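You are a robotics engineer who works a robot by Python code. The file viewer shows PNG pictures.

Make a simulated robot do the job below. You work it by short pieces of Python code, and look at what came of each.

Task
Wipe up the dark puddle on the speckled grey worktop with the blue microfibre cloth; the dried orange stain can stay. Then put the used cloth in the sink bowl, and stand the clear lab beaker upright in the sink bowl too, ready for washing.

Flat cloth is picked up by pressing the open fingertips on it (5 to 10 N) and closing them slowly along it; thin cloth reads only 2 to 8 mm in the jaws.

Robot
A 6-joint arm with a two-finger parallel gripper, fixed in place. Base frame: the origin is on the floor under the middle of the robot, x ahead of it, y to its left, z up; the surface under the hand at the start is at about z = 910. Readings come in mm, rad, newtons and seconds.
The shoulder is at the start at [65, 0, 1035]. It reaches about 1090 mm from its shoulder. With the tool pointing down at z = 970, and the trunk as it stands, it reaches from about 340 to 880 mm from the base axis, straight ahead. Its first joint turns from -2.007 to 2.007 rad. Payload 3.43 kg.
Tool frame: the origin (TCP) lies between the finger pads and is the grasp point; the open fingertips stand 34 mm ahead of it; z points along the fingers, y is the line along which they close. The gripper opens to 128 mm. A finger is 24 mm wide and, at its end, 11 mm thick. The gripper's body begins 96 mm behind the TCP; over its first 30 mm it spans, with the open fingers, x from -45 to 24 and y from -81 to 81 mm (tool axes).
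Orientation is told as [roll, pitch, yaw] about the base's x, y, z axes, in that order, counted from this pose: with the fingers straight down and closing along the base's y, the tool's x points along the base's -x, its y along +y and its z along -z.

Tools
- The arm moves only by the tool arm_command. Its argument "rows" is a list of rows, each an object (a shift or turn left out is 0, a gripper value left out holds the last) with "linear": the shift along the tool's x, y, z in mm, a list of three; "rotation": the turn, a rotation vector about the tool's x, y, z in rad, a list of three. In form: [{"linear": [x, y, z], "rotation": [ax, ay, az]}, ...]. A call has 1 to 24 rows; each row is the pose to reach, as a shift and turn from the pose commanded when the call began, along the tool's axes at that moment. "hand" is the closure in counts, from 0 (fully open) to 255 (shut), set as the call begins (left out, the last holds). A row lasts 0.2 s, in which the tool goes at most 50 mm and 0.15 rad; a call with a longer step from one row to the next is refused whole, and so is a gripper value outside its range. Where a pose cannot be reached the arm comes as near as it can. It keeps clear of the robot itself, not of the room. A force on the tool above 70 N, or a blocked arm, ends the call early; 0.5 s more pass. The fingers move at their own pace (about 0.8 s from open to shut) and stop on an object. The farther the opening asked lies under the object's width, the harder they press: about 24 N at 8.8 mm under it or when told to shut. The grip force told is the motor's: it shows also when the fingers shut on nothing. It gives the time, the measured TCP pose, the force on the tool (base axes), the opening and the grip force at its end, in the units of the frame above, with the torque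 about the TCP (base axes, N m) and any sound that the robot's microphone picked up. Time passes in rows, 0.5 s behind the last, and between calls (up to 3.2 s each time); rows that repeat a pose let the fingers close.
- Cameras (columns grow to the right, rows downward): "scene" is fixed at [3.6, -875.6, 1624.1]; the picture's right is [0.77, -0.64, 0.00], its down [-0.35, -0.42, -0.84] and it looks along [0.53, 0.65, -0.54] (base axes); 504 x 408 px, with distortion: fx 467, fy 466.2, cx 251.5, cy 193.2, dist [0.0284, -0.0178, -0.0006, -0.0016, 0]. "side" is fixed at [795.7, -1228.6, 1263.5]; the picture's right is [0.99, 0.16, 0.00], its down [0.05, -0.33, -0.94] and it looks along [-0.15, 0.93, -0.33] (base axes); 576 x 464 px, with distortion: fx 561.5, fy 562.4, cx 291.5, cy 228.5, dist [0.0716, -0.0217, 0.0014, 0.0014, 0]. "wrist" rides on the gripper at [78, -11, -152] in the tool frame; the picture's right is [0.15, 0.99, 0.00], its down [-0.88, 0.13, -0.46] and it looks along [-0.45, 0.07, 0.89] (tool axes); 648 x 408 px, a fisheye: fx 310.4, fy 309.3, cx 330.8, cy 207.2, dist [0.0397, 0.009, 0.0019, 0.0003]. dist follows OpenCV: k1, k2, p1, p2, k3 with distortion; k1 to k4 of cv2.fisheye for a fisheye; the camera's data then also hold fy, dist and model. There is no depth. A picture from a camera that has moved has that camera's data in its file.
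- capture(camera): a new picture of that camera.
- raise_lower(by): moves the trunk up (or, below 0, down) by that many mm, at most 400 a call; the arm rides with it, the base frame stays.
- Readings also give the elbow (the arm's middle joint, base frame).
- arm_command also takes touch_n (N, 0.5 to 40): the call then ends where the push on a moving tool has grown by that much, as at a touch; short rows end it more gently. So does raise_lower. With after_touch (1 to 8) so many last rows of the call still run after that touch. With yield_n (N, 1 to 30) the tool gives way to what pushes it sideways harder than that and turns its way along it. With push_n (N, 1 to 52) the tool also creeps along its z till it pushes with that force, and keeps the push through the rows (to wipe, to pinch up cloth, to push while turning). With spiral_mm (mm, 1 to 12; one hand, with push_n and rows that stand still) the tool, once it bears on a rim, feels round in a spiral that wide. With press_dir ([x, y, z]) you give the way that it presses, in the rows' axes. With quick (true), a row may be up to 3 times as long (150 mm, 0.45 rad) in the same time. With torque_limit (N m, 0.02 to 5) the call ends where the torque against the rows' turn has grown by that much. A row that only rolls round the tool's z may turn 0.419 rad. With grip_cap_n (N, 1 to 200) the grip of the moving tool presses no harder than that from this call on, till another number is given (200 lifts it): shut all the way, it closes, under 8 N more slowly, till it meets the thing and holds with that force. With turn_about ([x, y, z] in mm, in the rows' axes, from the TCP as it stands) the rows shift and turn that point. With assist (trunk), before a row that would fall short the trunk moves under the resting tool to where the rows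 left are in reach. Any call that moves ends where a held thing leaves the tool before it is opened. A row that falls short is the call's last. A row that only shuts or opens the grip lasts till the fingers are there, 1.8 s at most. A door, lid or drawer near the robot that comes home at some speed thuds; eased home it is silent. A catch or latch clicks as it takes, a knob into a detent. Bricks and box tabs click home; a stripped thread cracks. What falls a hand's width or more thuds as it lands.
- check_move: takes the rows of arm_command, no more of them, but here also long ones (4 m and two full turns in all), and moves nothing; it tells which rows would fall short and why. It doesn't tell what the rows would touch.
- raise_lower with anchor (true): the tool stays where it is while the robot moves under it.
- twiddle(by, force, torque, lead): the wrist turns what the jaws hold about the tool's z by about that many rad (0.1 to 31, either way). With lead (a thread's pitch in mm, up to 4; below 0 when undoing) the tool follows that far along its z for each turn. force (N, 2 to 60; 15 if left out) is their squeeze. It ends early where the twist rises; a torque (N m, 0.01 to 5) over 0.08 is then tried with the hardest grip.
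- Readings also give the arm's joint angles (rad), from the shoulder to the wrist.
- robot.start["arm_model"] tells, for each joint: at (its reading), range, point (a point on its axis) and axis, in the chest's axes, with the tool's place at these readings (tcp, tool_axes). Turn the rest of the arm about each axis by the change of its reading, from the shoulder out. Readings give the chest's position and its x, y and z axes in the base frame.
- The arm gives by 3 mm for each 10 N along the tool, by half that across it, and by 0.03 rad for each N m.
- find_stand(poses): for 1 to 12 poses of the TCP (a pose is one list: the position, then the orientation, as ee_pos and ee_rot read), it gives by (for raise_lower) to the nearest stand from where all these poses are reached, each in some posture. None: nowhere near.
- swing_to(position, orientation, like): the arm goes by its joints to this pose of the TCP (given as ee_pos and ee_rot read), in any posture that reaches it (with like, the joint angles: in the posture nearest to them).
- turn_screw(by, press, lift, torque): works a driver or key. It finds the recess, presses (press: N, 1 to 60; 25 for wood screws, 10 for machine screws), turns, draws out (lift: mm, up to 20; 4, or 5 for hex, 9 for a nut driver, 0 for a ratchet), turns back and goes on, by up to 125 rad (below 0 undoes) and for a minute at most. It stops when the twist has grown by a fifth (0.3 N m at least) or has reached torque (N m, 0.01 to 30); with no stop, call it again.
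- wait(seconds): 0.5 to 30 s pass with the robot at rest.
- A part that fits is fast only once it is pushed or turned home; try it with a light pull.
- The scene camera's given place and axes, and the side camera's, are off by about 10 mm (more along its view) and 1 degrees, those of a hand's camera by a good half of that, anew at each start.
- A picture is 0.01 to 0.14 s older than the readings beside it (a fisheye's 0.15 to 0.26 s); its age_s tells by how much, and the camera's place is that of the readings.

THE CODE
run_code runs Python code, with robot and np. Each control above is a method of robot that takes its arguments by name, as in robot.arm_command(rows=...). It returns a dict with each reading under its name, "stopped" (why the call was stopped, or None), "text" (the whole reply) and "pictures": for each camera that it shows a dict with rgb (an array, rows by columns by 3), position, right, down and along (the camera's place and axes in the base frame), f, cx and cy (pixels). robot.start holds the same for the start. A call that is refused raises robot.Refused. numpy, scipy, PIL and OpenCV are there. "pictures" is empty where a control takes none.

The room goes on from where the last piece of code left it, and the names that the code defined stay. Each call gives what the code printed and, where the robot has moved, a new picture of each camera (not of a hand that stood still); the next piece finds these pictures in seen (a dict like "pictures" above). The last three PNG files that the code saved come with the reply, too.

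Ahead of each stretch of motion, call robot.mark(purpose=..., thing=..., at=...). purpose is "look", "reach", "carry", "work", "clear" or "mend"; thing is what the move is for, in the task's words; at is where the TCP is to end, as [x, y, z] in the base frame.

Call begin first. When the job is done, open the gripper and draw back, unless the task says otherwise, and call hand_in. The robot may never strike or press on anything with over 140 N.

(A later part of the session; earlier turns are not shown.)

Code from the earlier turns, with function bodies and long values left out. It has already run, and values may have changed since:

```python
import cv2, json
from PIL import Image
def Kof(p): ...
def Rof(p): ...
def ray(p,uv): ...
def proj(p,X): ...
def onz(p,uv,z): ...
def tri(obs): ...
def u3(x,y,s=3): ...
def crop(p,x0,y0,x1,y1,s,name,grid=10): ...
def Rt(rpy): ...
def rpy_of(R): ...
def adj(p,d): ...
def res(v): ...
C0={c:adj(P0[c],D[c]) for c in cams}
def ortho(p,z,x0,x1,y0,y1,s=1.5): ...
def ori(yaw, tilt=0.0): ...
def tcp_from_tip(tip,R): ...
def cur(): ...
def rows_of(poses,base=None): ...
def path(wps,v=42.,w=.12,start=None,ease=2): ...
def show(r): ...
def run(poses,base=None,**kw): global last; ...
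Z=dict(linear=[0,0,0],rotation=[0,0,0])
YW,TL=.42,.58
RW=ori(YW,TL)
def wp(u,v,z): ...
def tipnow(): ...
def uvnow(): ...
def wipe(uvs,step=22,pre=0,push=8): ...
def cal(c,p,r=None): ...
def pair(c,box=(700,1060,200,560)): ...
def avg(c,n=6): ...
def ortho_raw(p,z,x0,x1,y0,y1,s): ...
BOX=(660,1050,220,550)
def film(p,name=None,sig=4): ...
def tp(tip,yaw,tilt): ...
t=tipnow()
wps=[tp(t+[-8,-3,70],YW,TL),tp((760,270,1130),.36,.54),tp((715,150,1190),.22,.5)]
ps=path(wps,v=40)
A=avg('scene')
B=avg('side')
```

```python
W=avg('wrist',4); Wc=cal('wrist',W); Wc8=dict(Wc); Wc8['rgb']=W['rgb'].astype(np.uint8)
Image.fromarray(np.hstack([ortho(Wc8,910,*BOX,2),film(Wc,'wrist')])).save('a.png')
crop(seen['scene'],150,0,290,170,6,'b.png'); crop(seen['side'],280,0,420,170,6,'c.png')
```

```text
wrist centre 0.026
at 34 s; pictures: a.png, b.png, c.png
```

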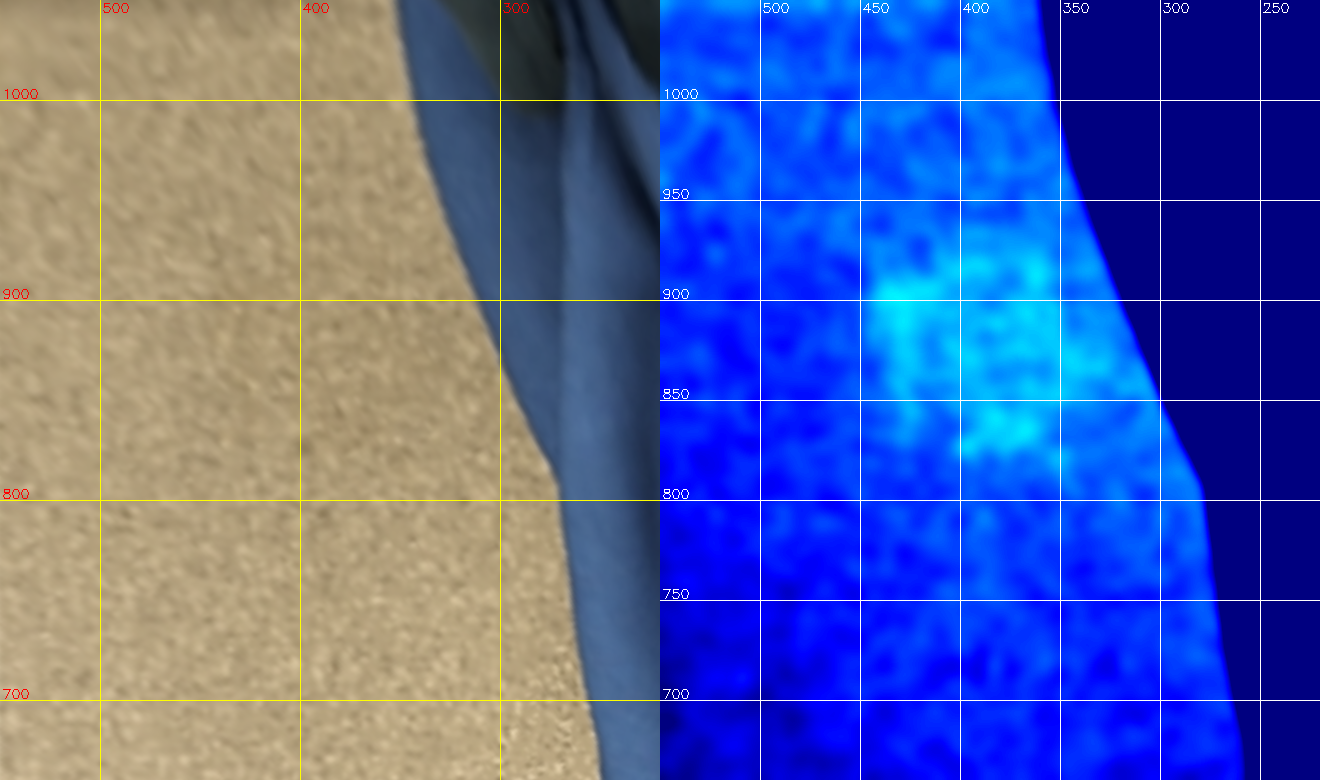

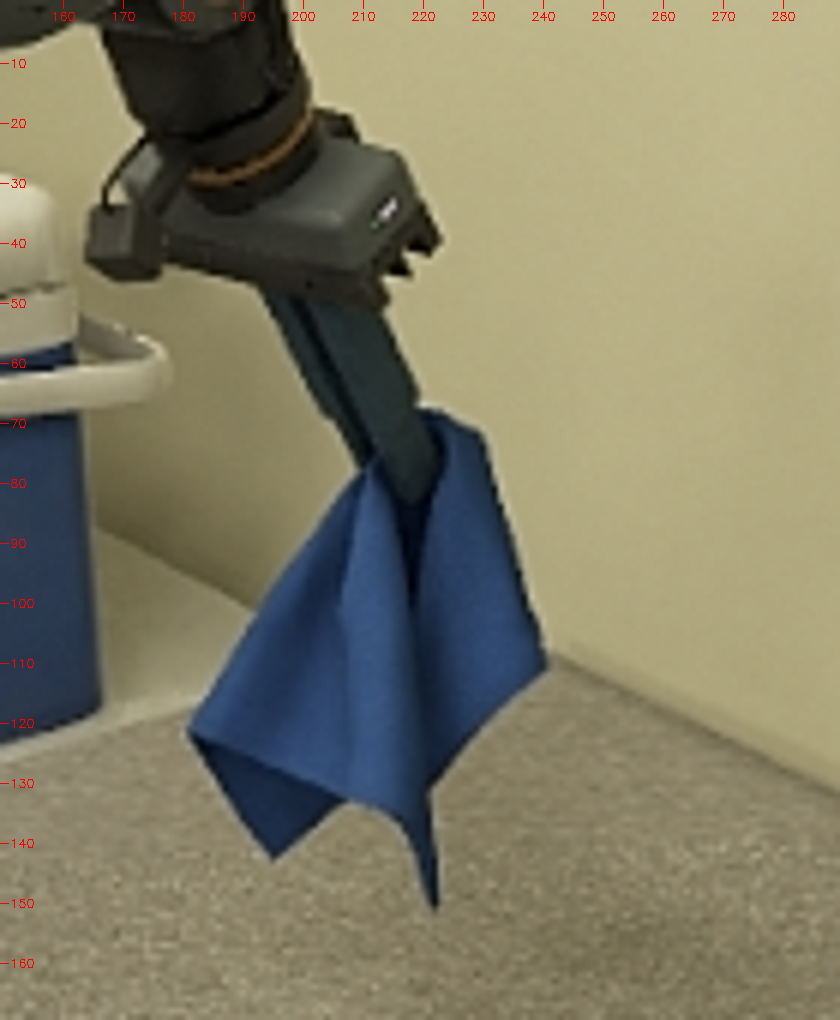

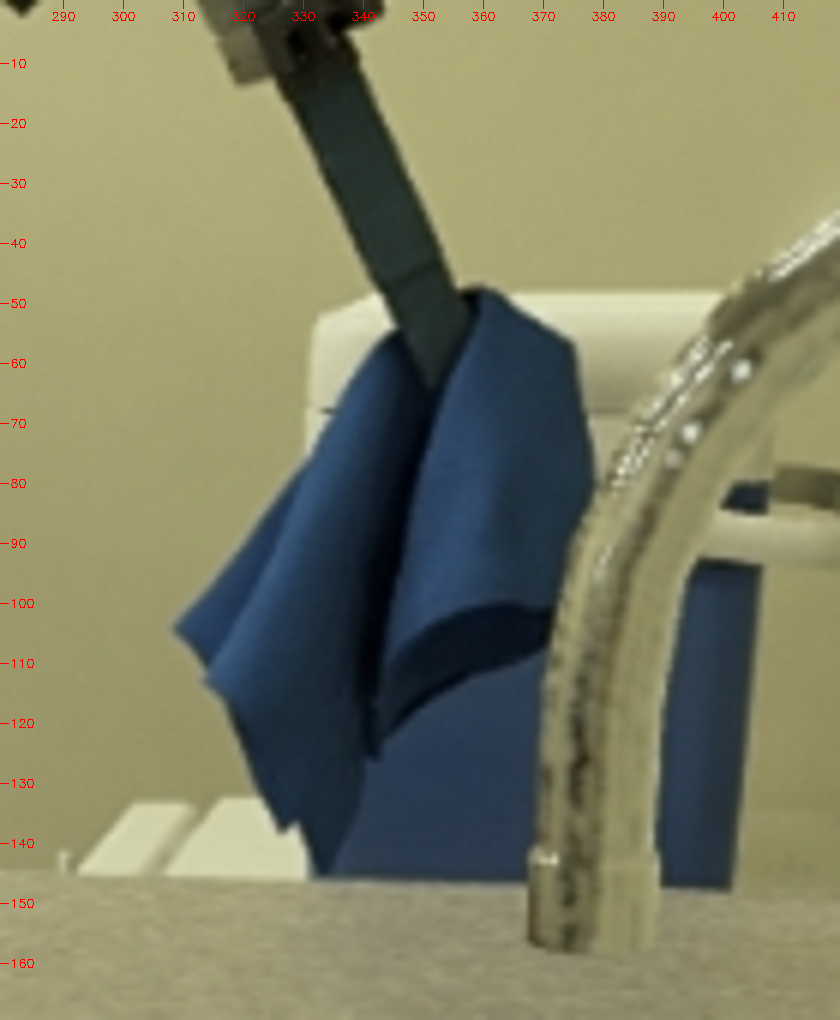

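```python
def rad(tip,tilt): return tp(tip,np.arctan2(tip[1],tip[0]-65),tilt)
wps=[rad((715,-130,1180),.5),rad((690,-400,1160),.52),rad((678,-530,1105),.55),rad((695,-630,1010),.55),rad((712,-672,930),.55),rad((722,-680,825),.52)]
ps=path(wps,v=47); print(len(ps))
print(robot.check_move(rows=rows_of(ps[:24]))['text'])
# clearance of hand to tap and rim
def handpts(p,R,op=128):
    P=[[x,y,z] for x in(-45,-10,24) for y in np.linspace(-81,81,7) for z in(-96,-126,-160)]
    P+=[[78+a,-11+b,-152+c] for a in(-22,22) for b in(-22,22) for c in(-22,22)]
    P+=[[x,s*(op/2+16),z] for x in(-12,12) for s in(-1,1) for z in(34,0,-50,-96)]
    P+=[[50*np.cos(a),50*np.sin(a),z] for a in np.arange(0,6.28,.6) for z in(-180,-220,-260,-300)]
    return np.array(P)@R.T+p
tap=np.array([[788,-550,z] for z in np.arange(1115,1170,10)]+[[885-97*np.cos(a),-550,1160+97*np.sin(a)] for a in np.arange(0,3.15,.15)])
def clear(p,R,op):
    H=handpts(p,R,op); dt=np.linalg.norm(H[:,None]-tap[None],axis=2).min()-14
    ins=np.minimum.reduce([H[:,0]-560,928-H[:,0],-320-H[:,1],H[:,1]+785])
    dr=np.where(H[:,2]>914,np.hypot(H[:,2]-914,np.maximum(ins,0)),ins).min()
    return round(dt),round(dr)
print([clear(p,R,10) for p,R in ps]); print(clear(*ps[-1],90))
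```

```text
24
every row is in reach
[(600, 267), (574, 267), (531, 266), (487, 265), (445, 264), (404, 262), (365, 260), (327, 258), (293, 256), (251, 253), (209, 249), (171, 245), (137, 248), (114, 245), (91, 224), (77, 202), (80, 179), (52, 158), (41, 140), (45, 115), (50, 90), (67, 51), (88, 27), (101, 22)]
(101, 22)
at 34 s; pictures: scene, wrist, side
```

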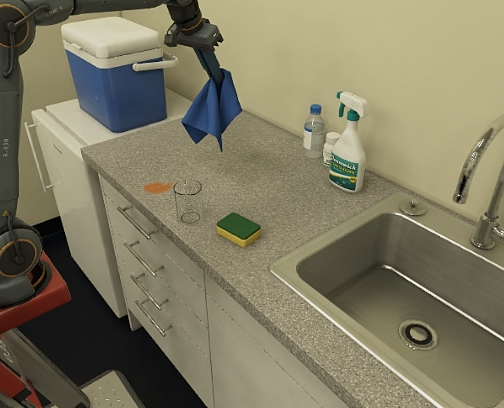

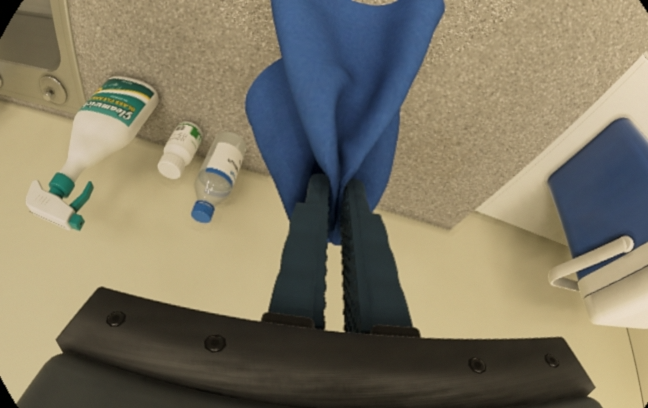

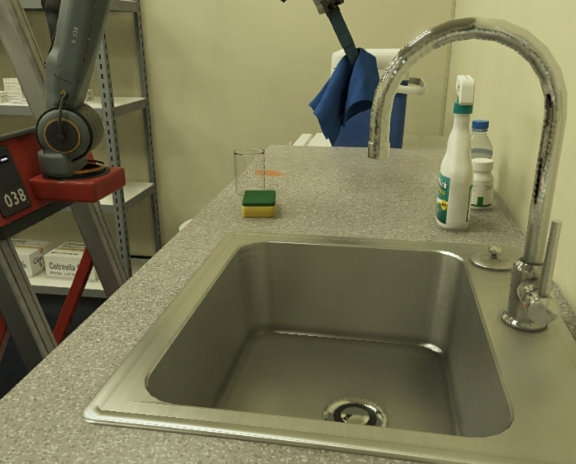

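```python
wps=[rad((715,-130,1180),.5),rad((690,-400,1160),.52),rad((672,-530,1105),.55),rad((680,-625,1010),.55),rad((695,-665,950),.55)]
ps=path(wps,v=45); print(len(ps),robot.check_move(rows=rows_of(ps))['text'],[clear(p,R,10) for p,R in ps][-9:])
robot.mark(purpose='carry',thing='used cloth',at=rad((720,-680,835),.5)[0].round().tolist())
r=run(ps)
```

```text
22 every row is in reach [(126, 249), (107, 235), (89, 213), (83, 190), (78, 164), (60, 140), (54, 122), (54, 117), (57, 107)]
{'time_s': 39.0, 'stopped': None, 'ee_pos': [683.4, -651.6, 977.7], 'ee_rot': [0.001, -0.55, -0.813], 'force': [-0.9, 0.3, 0.4], 'wrist_torque': [-0.05, 0.02, 0.18], 'opening': 8.8, 'grasp_force': 23.0, 'joint angles': [0.812, 0.89, 0.0, 0.958, 0.0, 0.742, 0.002], 'chest position': [64.4, -0.1, 1035.1]}
["joints allow a turn about the tool's z of: [2.967, -2.967]"]
at 39 s; pictures: scene, wrist, side
```

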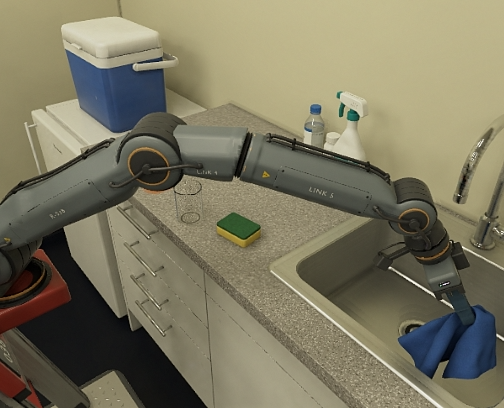

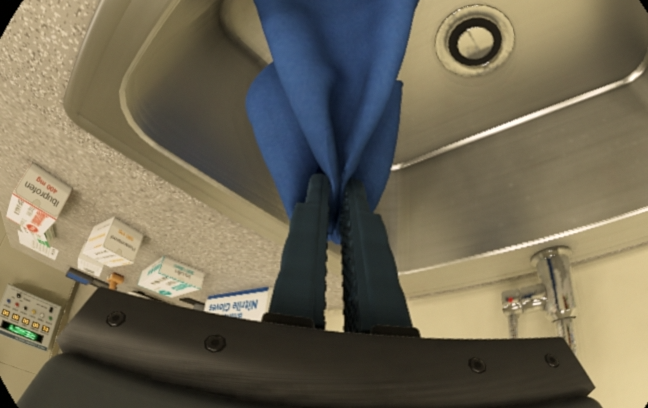

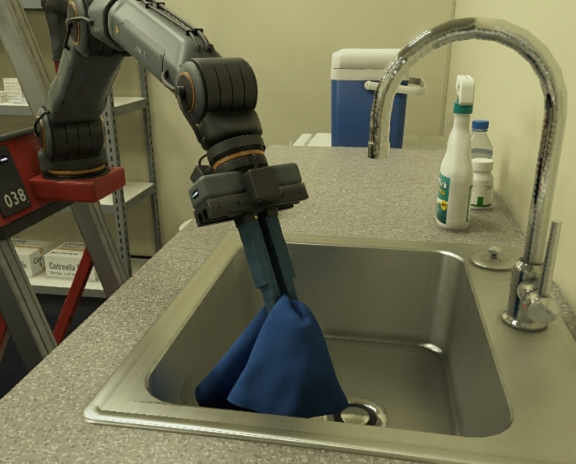

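```python
wps=[rad((715,-676,900),.53),rad((730,-680,825),.48)]
ps=path(wps,v=30); print(len(ps),robot.check_move(rows=rows_of(ps))['text'],[clear(p,R,10) for p,R in ps])
r=run(ps)
```

```text
7 every row is in reach [(55, 102), (55, 94), (53, 80), (60, 60), (76, 43), (89, 35), (96, 33)]
{'time_s': 42.6, 'stopped': None, 'ee_pos': [717.9, -668.2, 856.4], 'ee_rot': [-0.005, -0.485, -0.793], 'force': [-0.2, 0.4, -0.4], 'wrist_torque': [-0.02, -0.02, 0.11], 'opening': 8.8, 'grasp_force': 22.8, 'joint angles': [0.796, 1.178, 0.0, 0.679, -0.005, 0.799, 0.0], 'chest position': [64.5, -0.1, 1035.1]}
["joints allow a turn about the tool's z of: [2.967, -2.967]"]
at 43 s; pictures: scene, wrist, side
```

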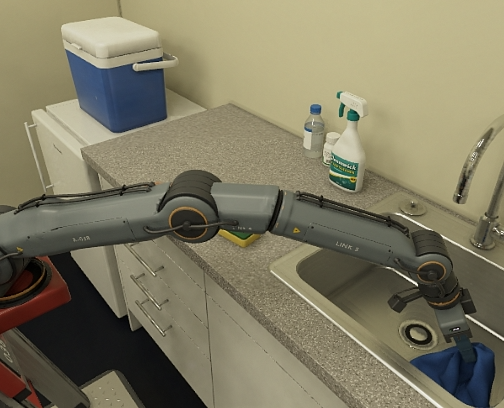

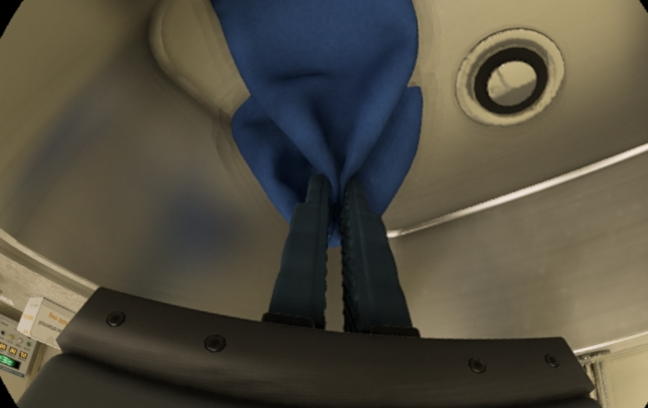

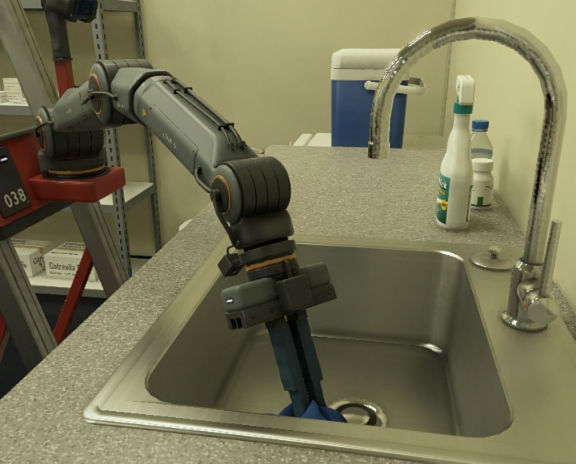

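```python
p,R=cur(); t=tipnow()
wps=[rad(t+[-25,24,80],.48),rad((655,-560,1010),.38)]
ps=[(p,R)]*4+path(wps,v=40); print(len(ps),[clear(p,R,128) for p,R in ps])
robot.mark(purpose='clear',thing='used cloth',at=wps[-1][0].round().tolist())
r=run(ps,hand=0)
```

```text
12 [(95, 32), (95, 32), (95, 32), (95, 32), (85, 36), (67, 50), (51, 63), (49, 70), (48, 71), (61, 82), (76, 92), (84, 97)]
{'time_s': 46.7, 'stopped': None, 'ee_pos': [646.5, -552.9, 1041.1], 'ee_rot': [0.0, -0.377, -0.763], 'force': [-0.1, 0.2, 0.0], 'wrist_torque': [-0.01, -0.02, -0.02], 'opening': 127.8, 'grasp_force': 0.1, 'joint angles': [0.759, 0.67, 0.0, 1.15, -0.002, 0.944, 0.005], 'chest position': [64.4, -0.1, 1035.0]}
["joints allow a turn about the tool's z of: [2.967, -2.967]"]
at 47 s; pictures: scene, wrist, side
```

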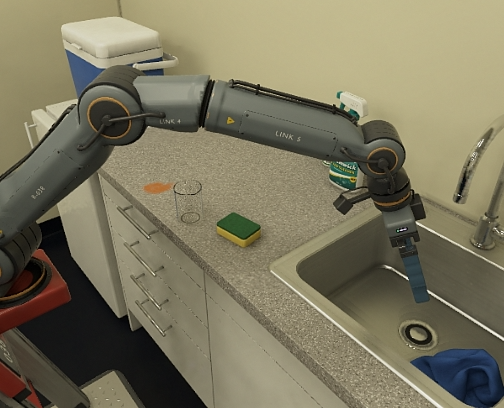

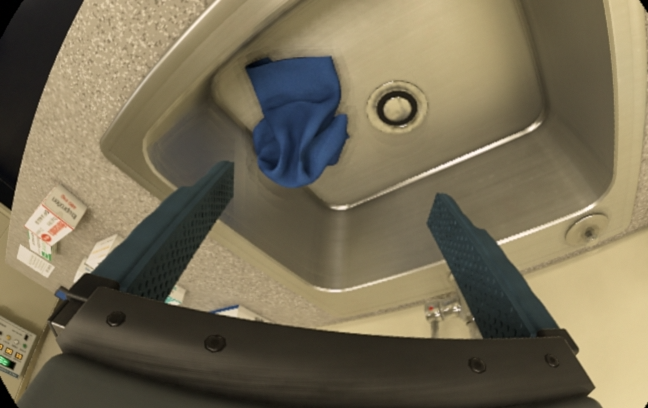

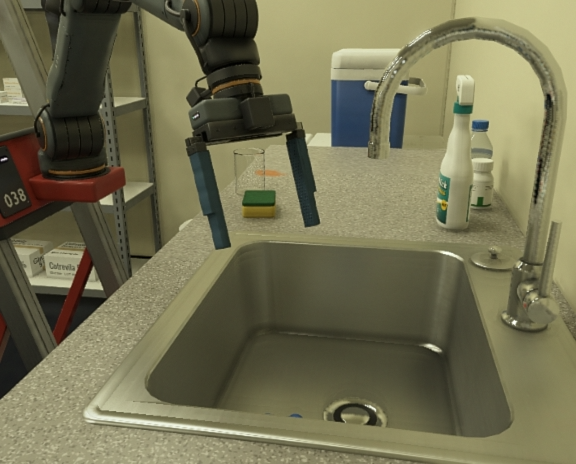

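```python
Wk=cal('wrist',seen['wrist'])
print(tri([(Wk,(398,107)),(C0['scene'],u3(1256,1001)),(C0['side'],u3(1066,1245))]))
Image.fromarray(ortho(Wk,745,520,980,-830,-280,2)).save('a.png')
def circ(c,r,z,n=72):
    a=np.linspace(0,2*np.pi,n); return np.stack([c[0]+r*np.cos(a),c[1]+r*np.sin(a),np.full(n,z)],1)
def over(p,box,s,curves):
    x0,y0,x1,y1=box
    a=np.array(Image.fromarray(p['rgb'].astype(np.uint8)).crop(box).resize(((x1-x0)*s,(y1-y0)*s),Image.BICUBIC)).copy()
    for cv in curves:
        for u in proj(p,cv): cv2.circle(a,(int((u[0]-x0+.5)*s),int((u[1]-y0+.5)*s)),1,(255,0,0),-1)
    return a
cs=[circ((498,-12),35.5,1004,40),circ((498,-12),33,910,40)]
Image.fromarray(np.hstack([over(C0['wrist'],(70,70,170,160),7,cs),over(C0['scene'],(160,160,220,250),7,cs),over(C0['side'],(220,125,280,215),7,cs)])).save('b.png')
```

```text
(array([ 773.3, -549.9,  742.5]), [np.float64(2.3351754266728038), np.float64(1.3259836342888895), np.float64(1.0989093246060258)])
at 47 s; pictures: a.png, b.png
```

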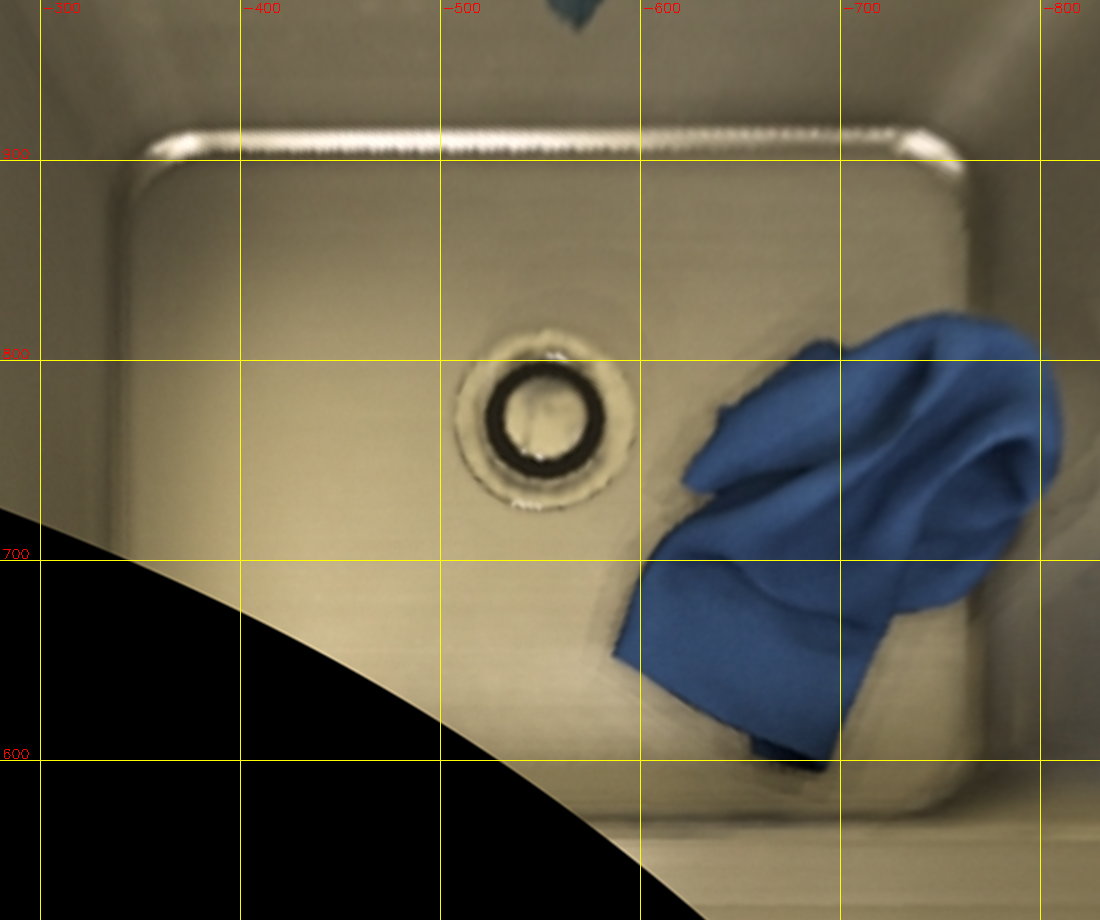

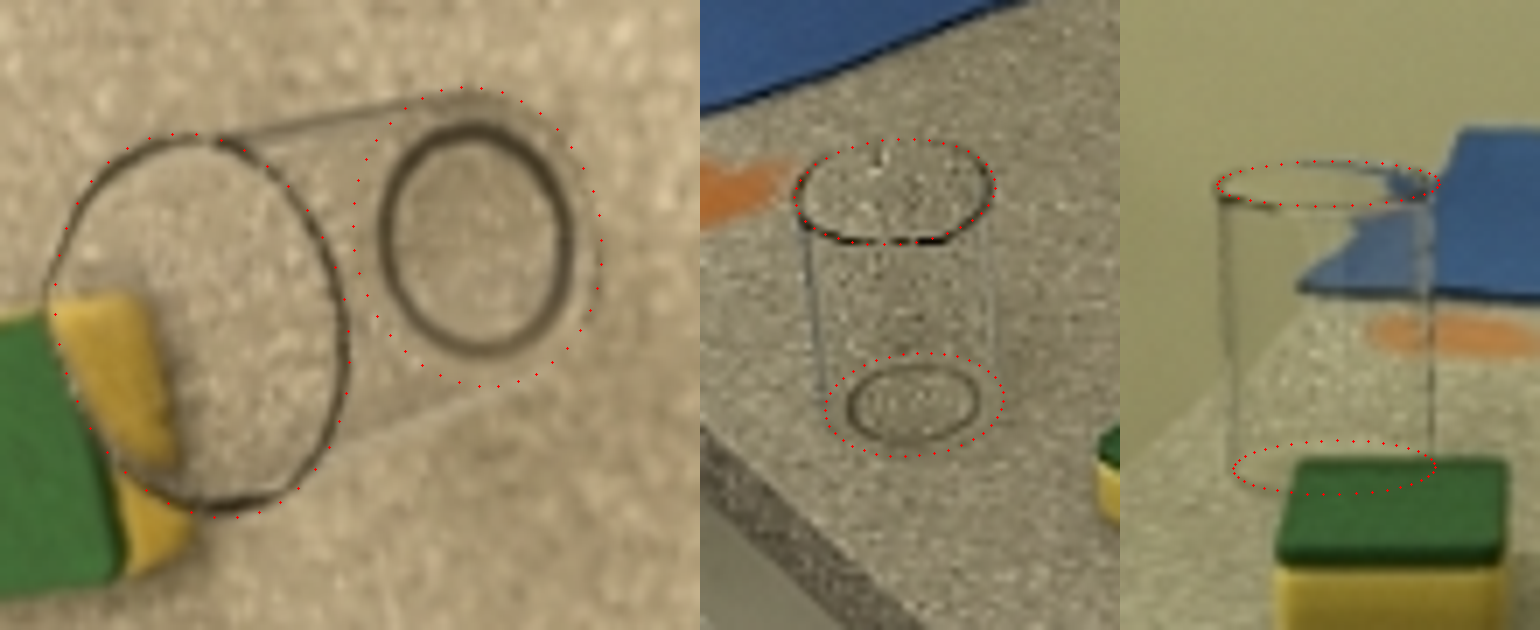

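```python
wps=[([570,-300,1085],ori(-.45,.18)),([505,-50,1082],ori(-.08,0)),([498,-12,1058],ori(-.05,0))]
ps=path(wps,v=46); print(len(ps),robot.check_move(rows=rows_of(ps))['text'])
robot.mark(purpose='reach',thing='clear lab beaker',at=[498,-12,982])
r=run(ps)
Wk=cal('wrist',r['pictures']['wrist'] if 'wrist' in r['pictures'] else robot.capture(camera='wrist')['pictures']['wrist'])
Image.fromarray(over(Wk,(200,20,480,280),4,cs)).save('a.png')
```

```text
15 every row is in reach
{'time_s': 50.2, 'stopped': None, 'ee_pos': [497.0, -11.8, 1062.2], 'ee_rot': [-0.001, 0.0, -0.049], 'force': [0.8, 0.8, 0.1], 'wrist_torque': [0.05, 0.0, 0.0], 'opening': 127.8, 'grasp_force': 0.0, 'joint angles': [0.028, -0.016, 0.0, 2.03, -0.002, 1.127, 0.021], 'chest position': [64.4, -0.0, 1035.0]}
["joints allow a turn about the tool's z of: [2.967, -2.967]"]
at 50 s; pictures: scene, wrist, side, a.png
```

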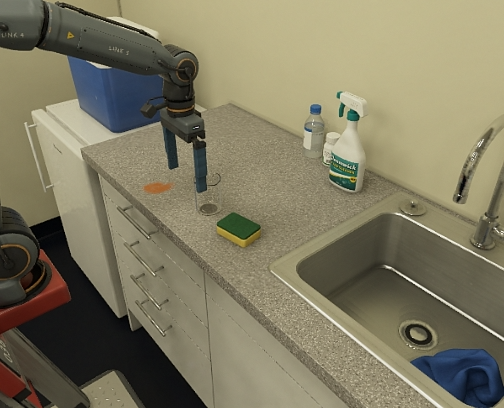

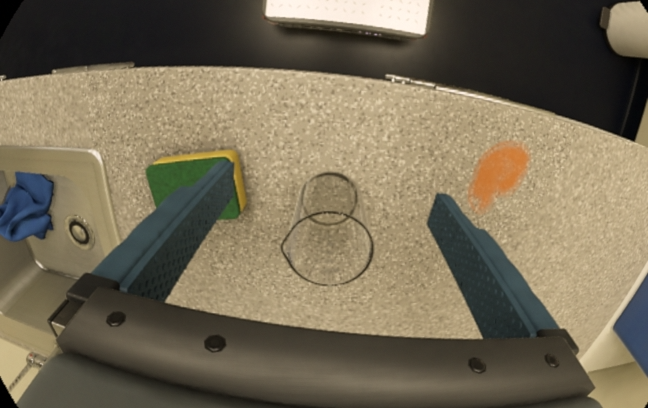

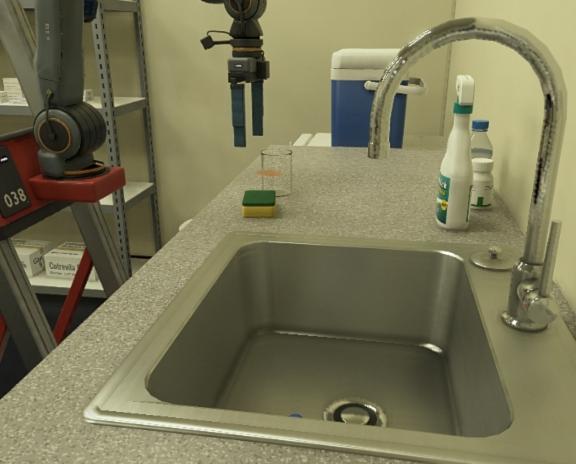

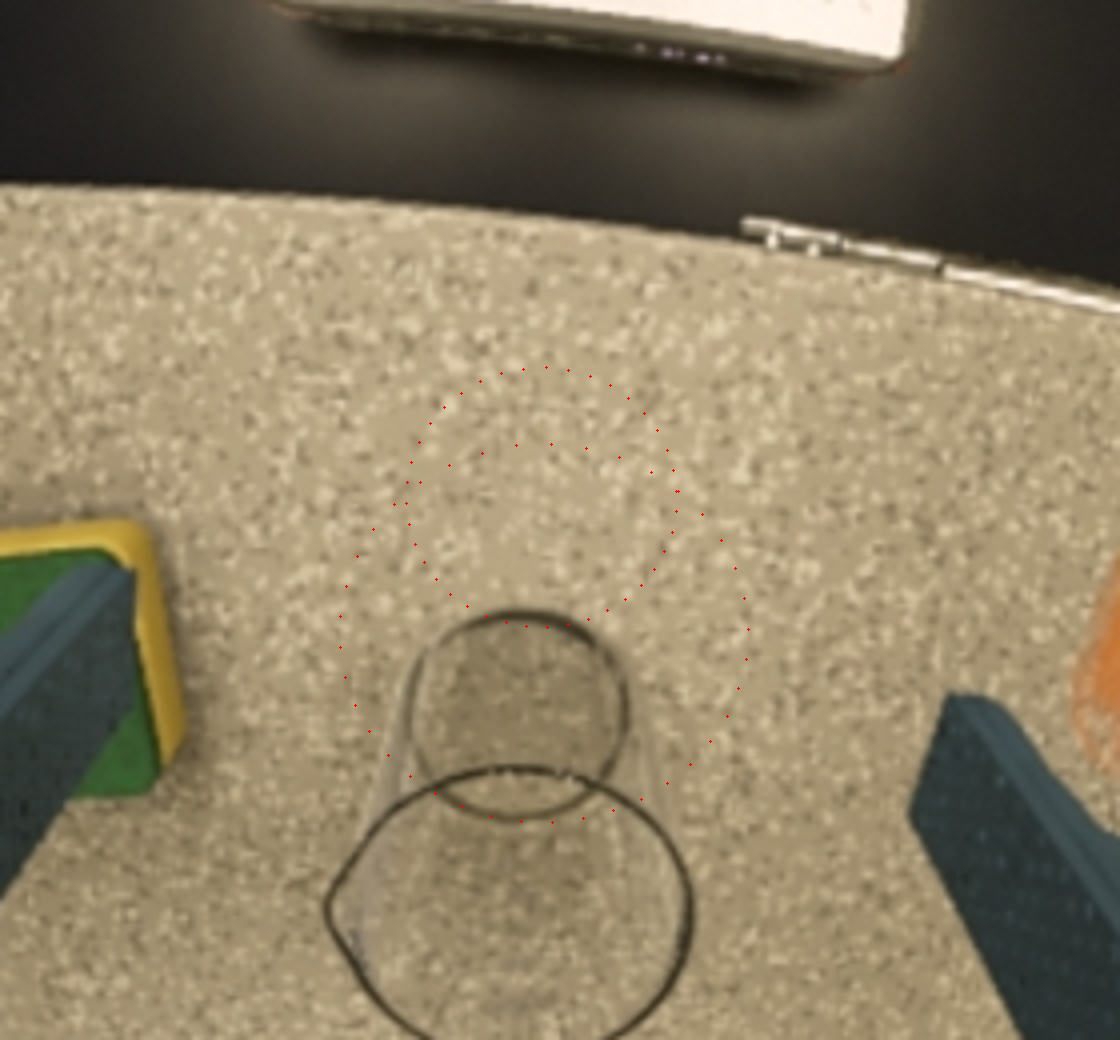

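```python
print(r['text'])
N={c:cal(c,robot.capture(camera=c)['pictures'][c]) for c in('scene','side','wrist')}
print('rim',tri([(N['wrist'],(329.5,248)),(N['side'],(277,152))]), onz(N['wrist'],(329.5,248),1004),'base',onz(N['wrist'],(329.5,198.7),911),onz(N['scene'],(208.5,209),911))
c=onz(N['wrist'],(329.5,198.7),911)[:2]
cs=[circ(c,35.5,1004,40),circ(c,25,911,40)]
Image.fromarray(np.hstack([over(N['wrist'],(265,160,395,300),5,cs),over(N['scene'],(175,150,245,250),7,cs),over(N['side'],(240,125,310,225),7,cs)])).save('a.png')
Image.fromarray(np.hstack([C0['scene']['rgb'],N['scene']['rgb']])).resize((2016,816),Image.BICUBIC).save('b.png')
print('spout',onz(N['wrist'],(281.5,247),1004))
```

```text
time_s: 50.2
ee_pos: [497.0, -11.8, 1062.2]
ee_rot: [-0.001, 0.0, -0.049]
force: [0.8, 0.8, 0.1]
wrist_torque: [0.05, 0.0, 0.0]
opening: 127.8
grasp_force: 0.0
joint angles: [0.028, -0.016, 0.0, 2.03, -0.002, 1.127, 0.021]
elbow: [100.1, -3.0, 1454.5]
joints allow a turn about the tool's z of: [2.967, -2.967]
trunk travel left (down, up): [-550.0, 240.0]
chest position: [64.4, -0.0, 1035.0]
chest axes: [[1.0, 0.0, 0.0], [0.0, 1.0, 0.0], [0.0, 0.0, 1.0]]
rim (array([ 558.7,   -9.3, 1001.5]), [np.float64(2.285325271127173), np.float64(2.285325271127036)]) [ 554.4  -10.1 1004. ] base [555.9 -11.1 911. ] [555.5 -13.  911. ]
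spout [ 558.   -47.5 1004. ]
at 50 s; pictures: a.png
```

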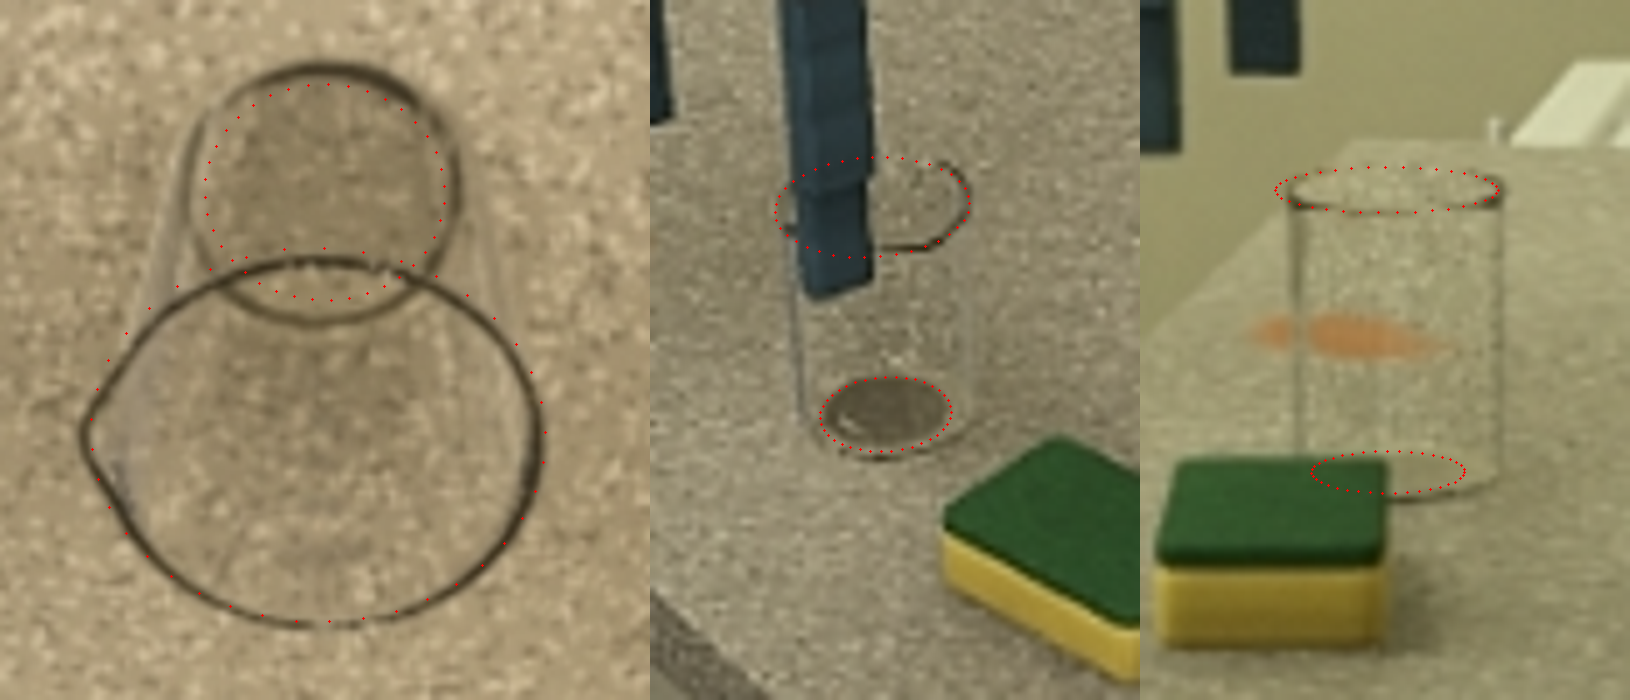

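```python
BK=np.array([556,-11.]); GY=-.7
wps=[([548,-11,1060],ori(-.58)),([*BK,1040],ori(GY)),([*BK,982],ori(GY))]
ps=path(wps,v=26,w=.14,ease=1); print(len(ps),robot.check_move(rows=rows_of(ps))['text'])
robot.mark(purpose='reach',thing='clear lab beaker',at=[556,-11,982])
r=run(ps)
Wk=cal('wrist',robot.capture(camera='wrist')['pictures']['wrist'])
Image.fromarray(over(Wk,(180,60,500,330),4,cs)).save('a.png')
```

```text
8 every row is in reach
{'time_s': 52.4, 'stopped': None, 'ee_pos': [555.7, -9.7, 982.3], 'ee_rot': [0.002, 0.006, -0.697], 'force': [0.4, 0.7, -0.2], 'wrist_torque': [0.01, -0.01, 0.0], 'opening': 127.8, 'grasp_force': 0.1, 'joint angles': [0.024, 0.199, 0.0, 1.979, 0.007, 0.967, 0.667], 'chest position': [64.4, -0.0, 1035.1]}
["joints allow a turn about the tool's z of: [2.269, -3.665]"]
at 52 s; pictures: scene, wrist, side, a.png
```

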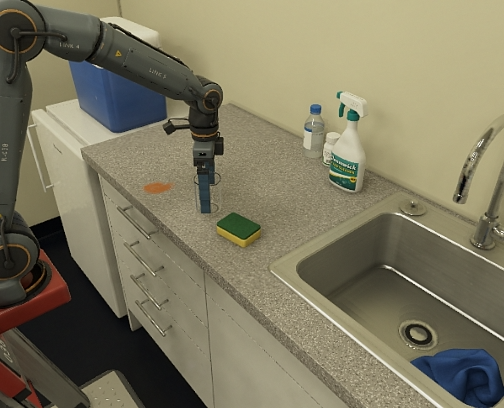

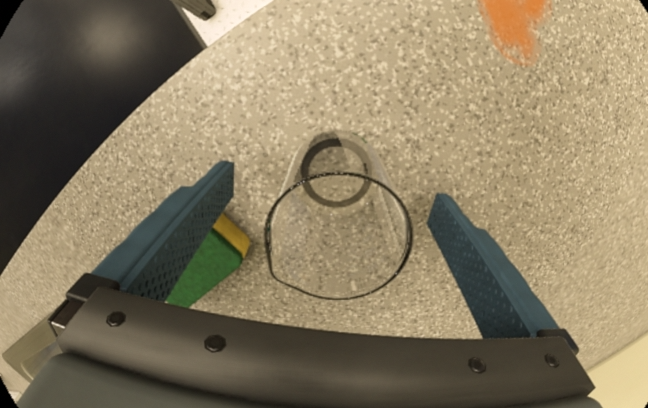

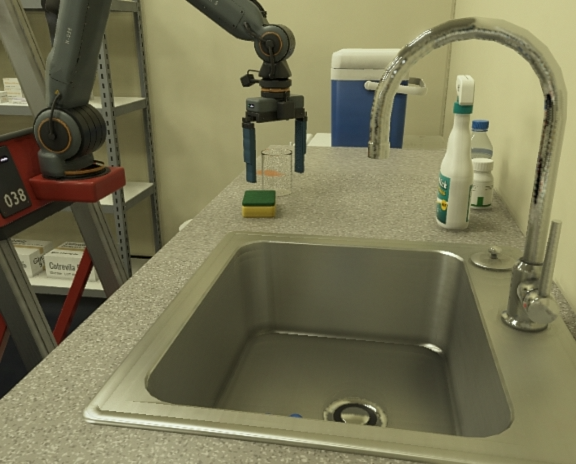

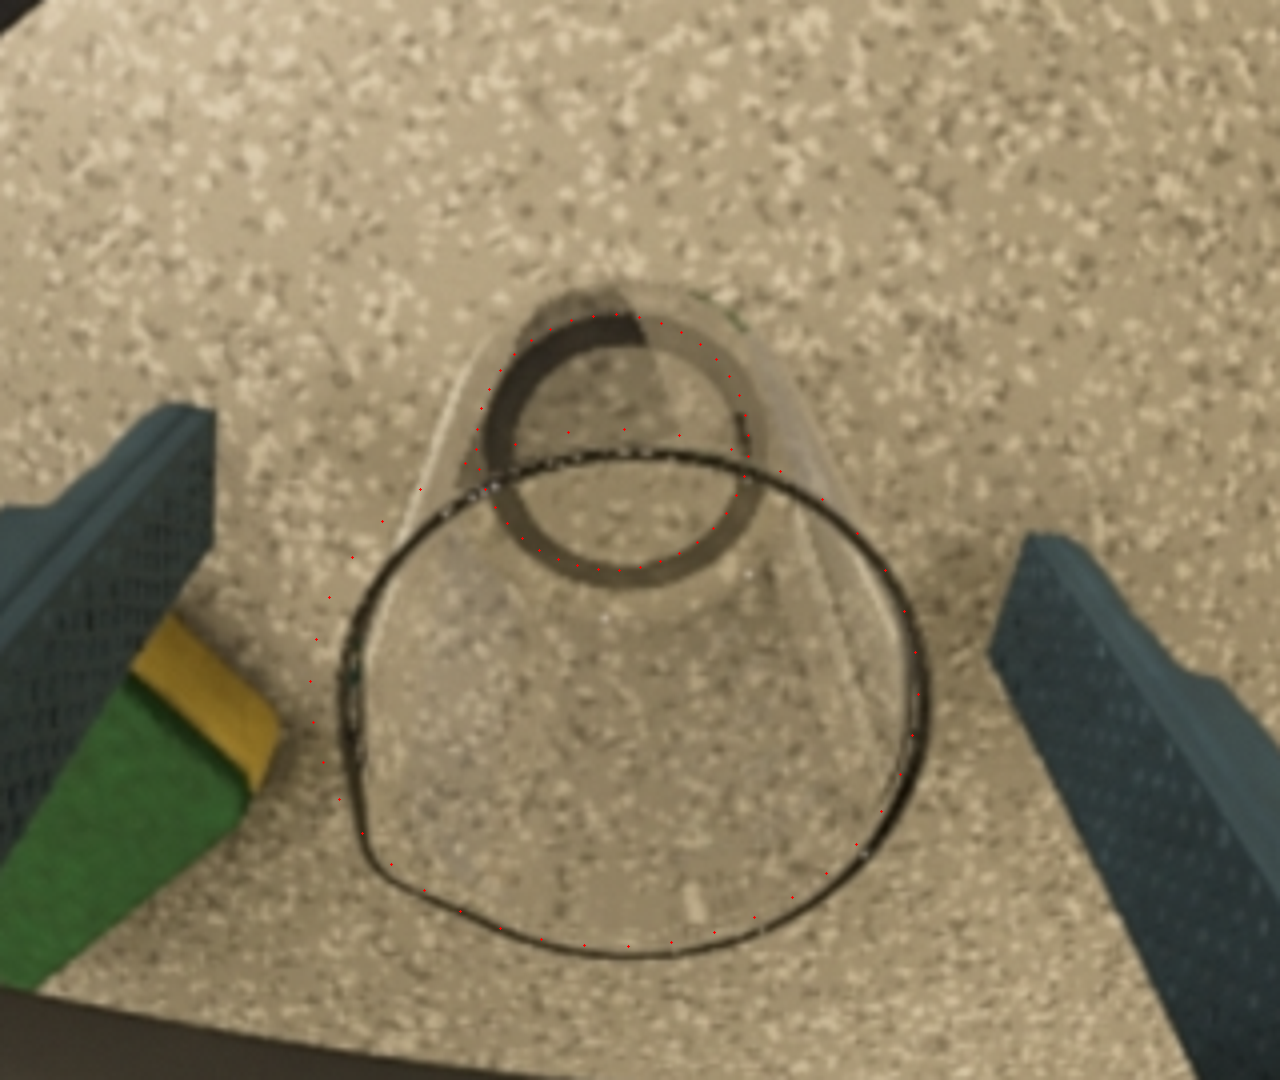

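```python
last=robot.arm_command(rows=[Z],hand=255,grip_cap_n=14); show(last)
```

```text
{'time_s': 54.9, 'stopped': None, 'ee_pos': [556.2, -11.9, 981.6], 'ee_rot': [0.002, 0.006, -0.697], 'force': [0.1, -0.3, -0.5], 'wrist_torque': [-0.03, 0.0, 0.04], 'opening': 69.4, 'grasp_force': 14.0, 'joint angles': [0.024, 0.201, 0.0, 1.979, 0.005, 0.965, 0.668], 'chest position': [64.4, -0.0, 1035.0]}
['mean force: [-0.17, 0.0, 0.08]', "joints allow a turn about the tool's z of: [2.269, -3.665]"]
at 55 s; pictures: scene, wrist, side
```

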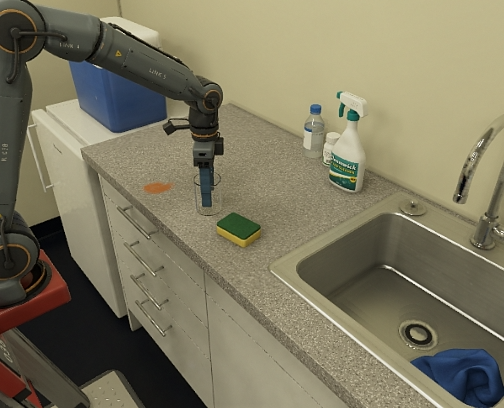

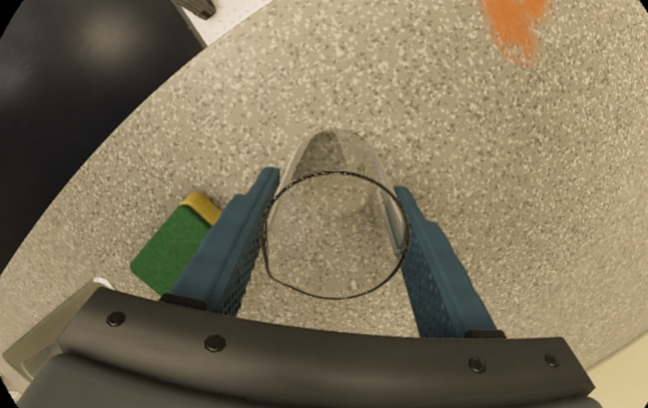

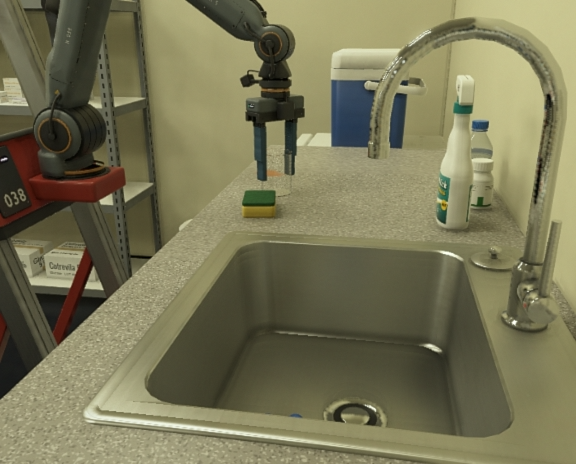

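```python
RG=cur()[1]; PL=np.array([675,-440.])
wps=[([557,-16,1030],RG),([580,-110,1062],RG),([655,-385,1045],RG),([673,-436,985],RG),([*PL,900],RG),([*PL,838],RG)]
ps=path(wps,v=40); print(len(ps),robot.check_move(rows=rows_of(ps))['text'],[clear(p,R,70) for p,R in ps][-10:],clear(np.array([*PL,815]),RG,128))
print(np.array([p for p,_ in ps]))
robot.mark(purpose='carry',thing='clear lab beaker',at=[675,-440,818])
r=run(ps)
```

```text
19 every row is in reach [(218, 107), (186, 103), (153, 99), (124, 92), (102, 82), (96, 72), (94, 73), (94, 73), (94, 54), (94, 48)] (94, 36)
[[ 556.2  -12.2  994.8]
 [ 556.7  -14.3 1021. ]
 [ 562.5  -39.  1047.6]
 [ 571.5  -75.9 1058.2]
 [ 581.  -114.  1062. ]
 [ 590.8 -152.2 1061.7]
 [ 600.7 -190.5 1060.8]
 [ 610.6 -228.6 1059.5]
 [ 620.8 -266.7 1057.5]
 [ 631.2 -304.7 1054.8]
 [ 642.  -342.5 1051.1]
 [ 653.4 -380.  1045.9]
 [ 664.3 -412.3 1027.5]
 [ 672.  -433.4  995.4]
 [ 674.1 -438.3  956.4]
 [ 674.9 -439.8  917. ]
 [ 675.  -440.   877.5]
 [ 675.  -440.   851.2]
 [ 675.  -440.   838. ]]
{'time_s': 59.2, 'stopped': None, 'ee_pos': [673.8, -439.1, 836.7], 'ee_rot': [0.002, 0.006, -0.697], 'force': [0.2, 0.1, -1.4], 'wrist_torque': [0.0, 0.02, 0.04], 'opening': 69.4, 'grasp_force': 14.4, 'joint angles': [0.625, 0.939, 0.0, 1.124, 0.003, 1.084, 0.07], 'chest position': [64.5, -0.1, 1035.1]}
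["joints allow a turn about the tool's z of: [2.793, -2.967]"]
at 59 s; pictures: scene, wrist, side
```

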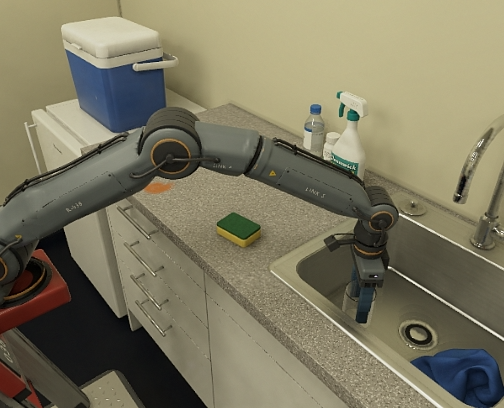

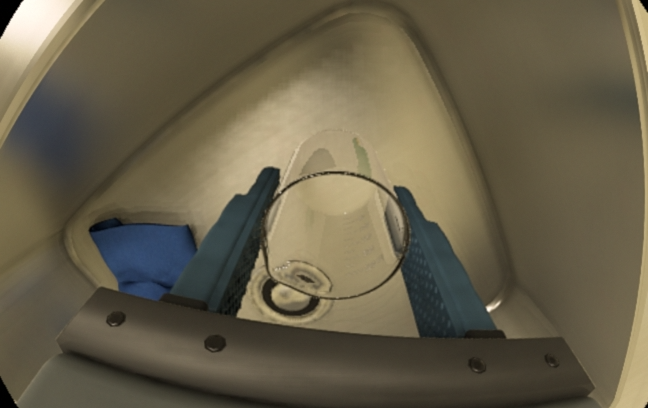

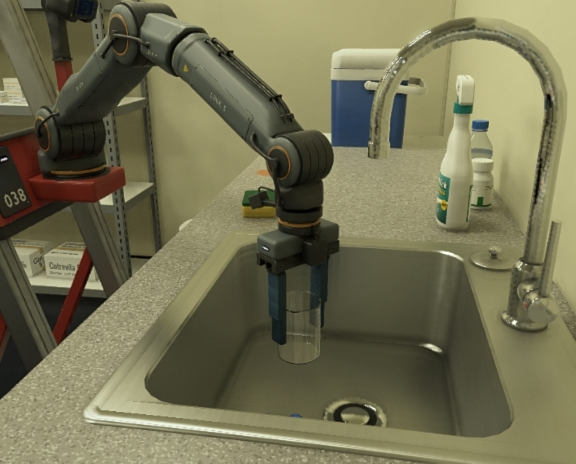

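```python
zs=np.r_[4,8,11,np.arange(13.5,36,2.5)]
last=robot.arm_command(rows=[dict(linear=[0,0,float(z)],rotation=[0,0,0]) for z in zs],touch_n=2.5); show(last)
```

```text
{'time_s': 61.9, 'stopped': "stopped in row 11: the force on the tool changed by as much as was asked; the commanded pose now lies on the row's line, as far along as the tool got", 'ee_pos': [674.2, -439.4, 810.3], 'ee_rot': [0.002, 0.006, -0.697], 'force': [0.6, 0.6, 1.2], 'wrist_torque': [-0.01, 0.01, -0.02], 'opening': 69.4, 'grasp_force': 13.8, 'joint angles': [0.625, 0.97, 0.0, 1.131, 0.002, 1.047, 0.07], 'chest position': [64.5, -0.1, 1035.0]}
["joints allow a turn about the tool's z of: [2.793, -2.967]", "stopped in row 11: the force on the tool changed by as much as was asked; the commanded pose now lies on the row's line, as far along as the tool got"]
at 62 s; pictures: scene, wrist, side
```

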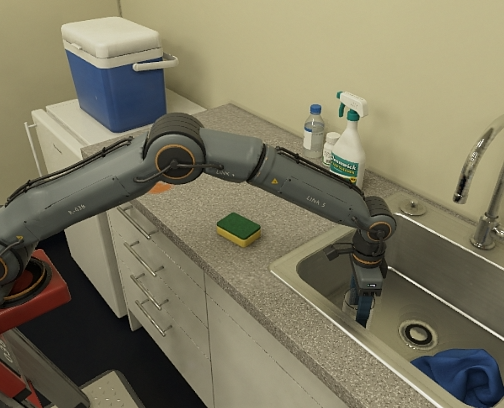

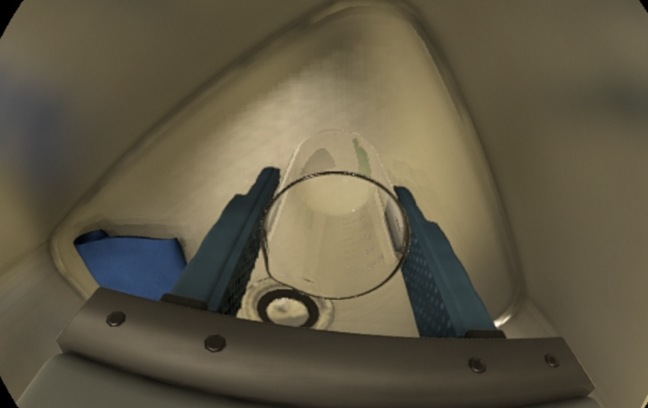

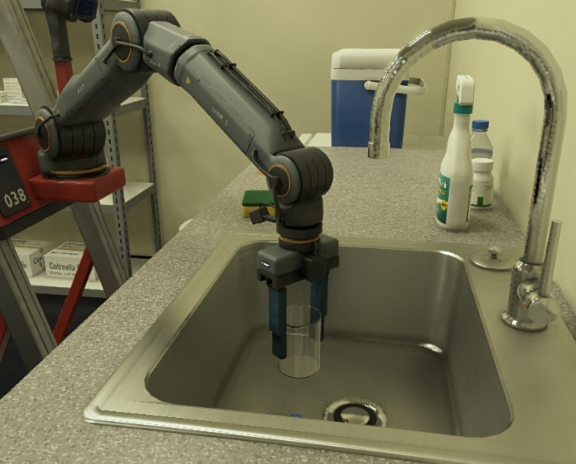

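```python
p,R=cur()
wps=[(p+[0,0,90],R),([665,-430,990],R),([620,-385,1080],R)]
ps=[(p,R)]*5+path(wps,v=38); print(len(ps),[clear(a,b,128) for a,b in ps][4:])
robot.mark(purpose='clear',thing='clear lab beaker',at=[620,-385,1080])
r=run(ps,hand=0)
```

```text
15 [(95, 32), (95, 42), (95, 50), (95, 50), (96, 50), (101, 47), (109, 60), (128, 83), (150, 108), (166, 124), (176, 132)]
{'time_s': 65.9, 'stopped': None, 'ee_pos': [620.2, -384.0, 1079.1], 'ee_rot': [0.0, 0.004, -0.697], 'force': [0.1, -0.1, -0.4], 'wrist_torque': [-0.02, -0.01, -0.01], 'opening': 127.9, 'grasp_force': 0.0, 'joint angles': [0.606, 0.555, 0.0, 1.206, 0.002, 1.384, 0.089], 'chest position': [64.6, -0.1, 1035.0]}
["joints allow a turn about the tool's z of: [2.793, -2.967]"]
at 66 s; pictures: scene, wrist, side
```

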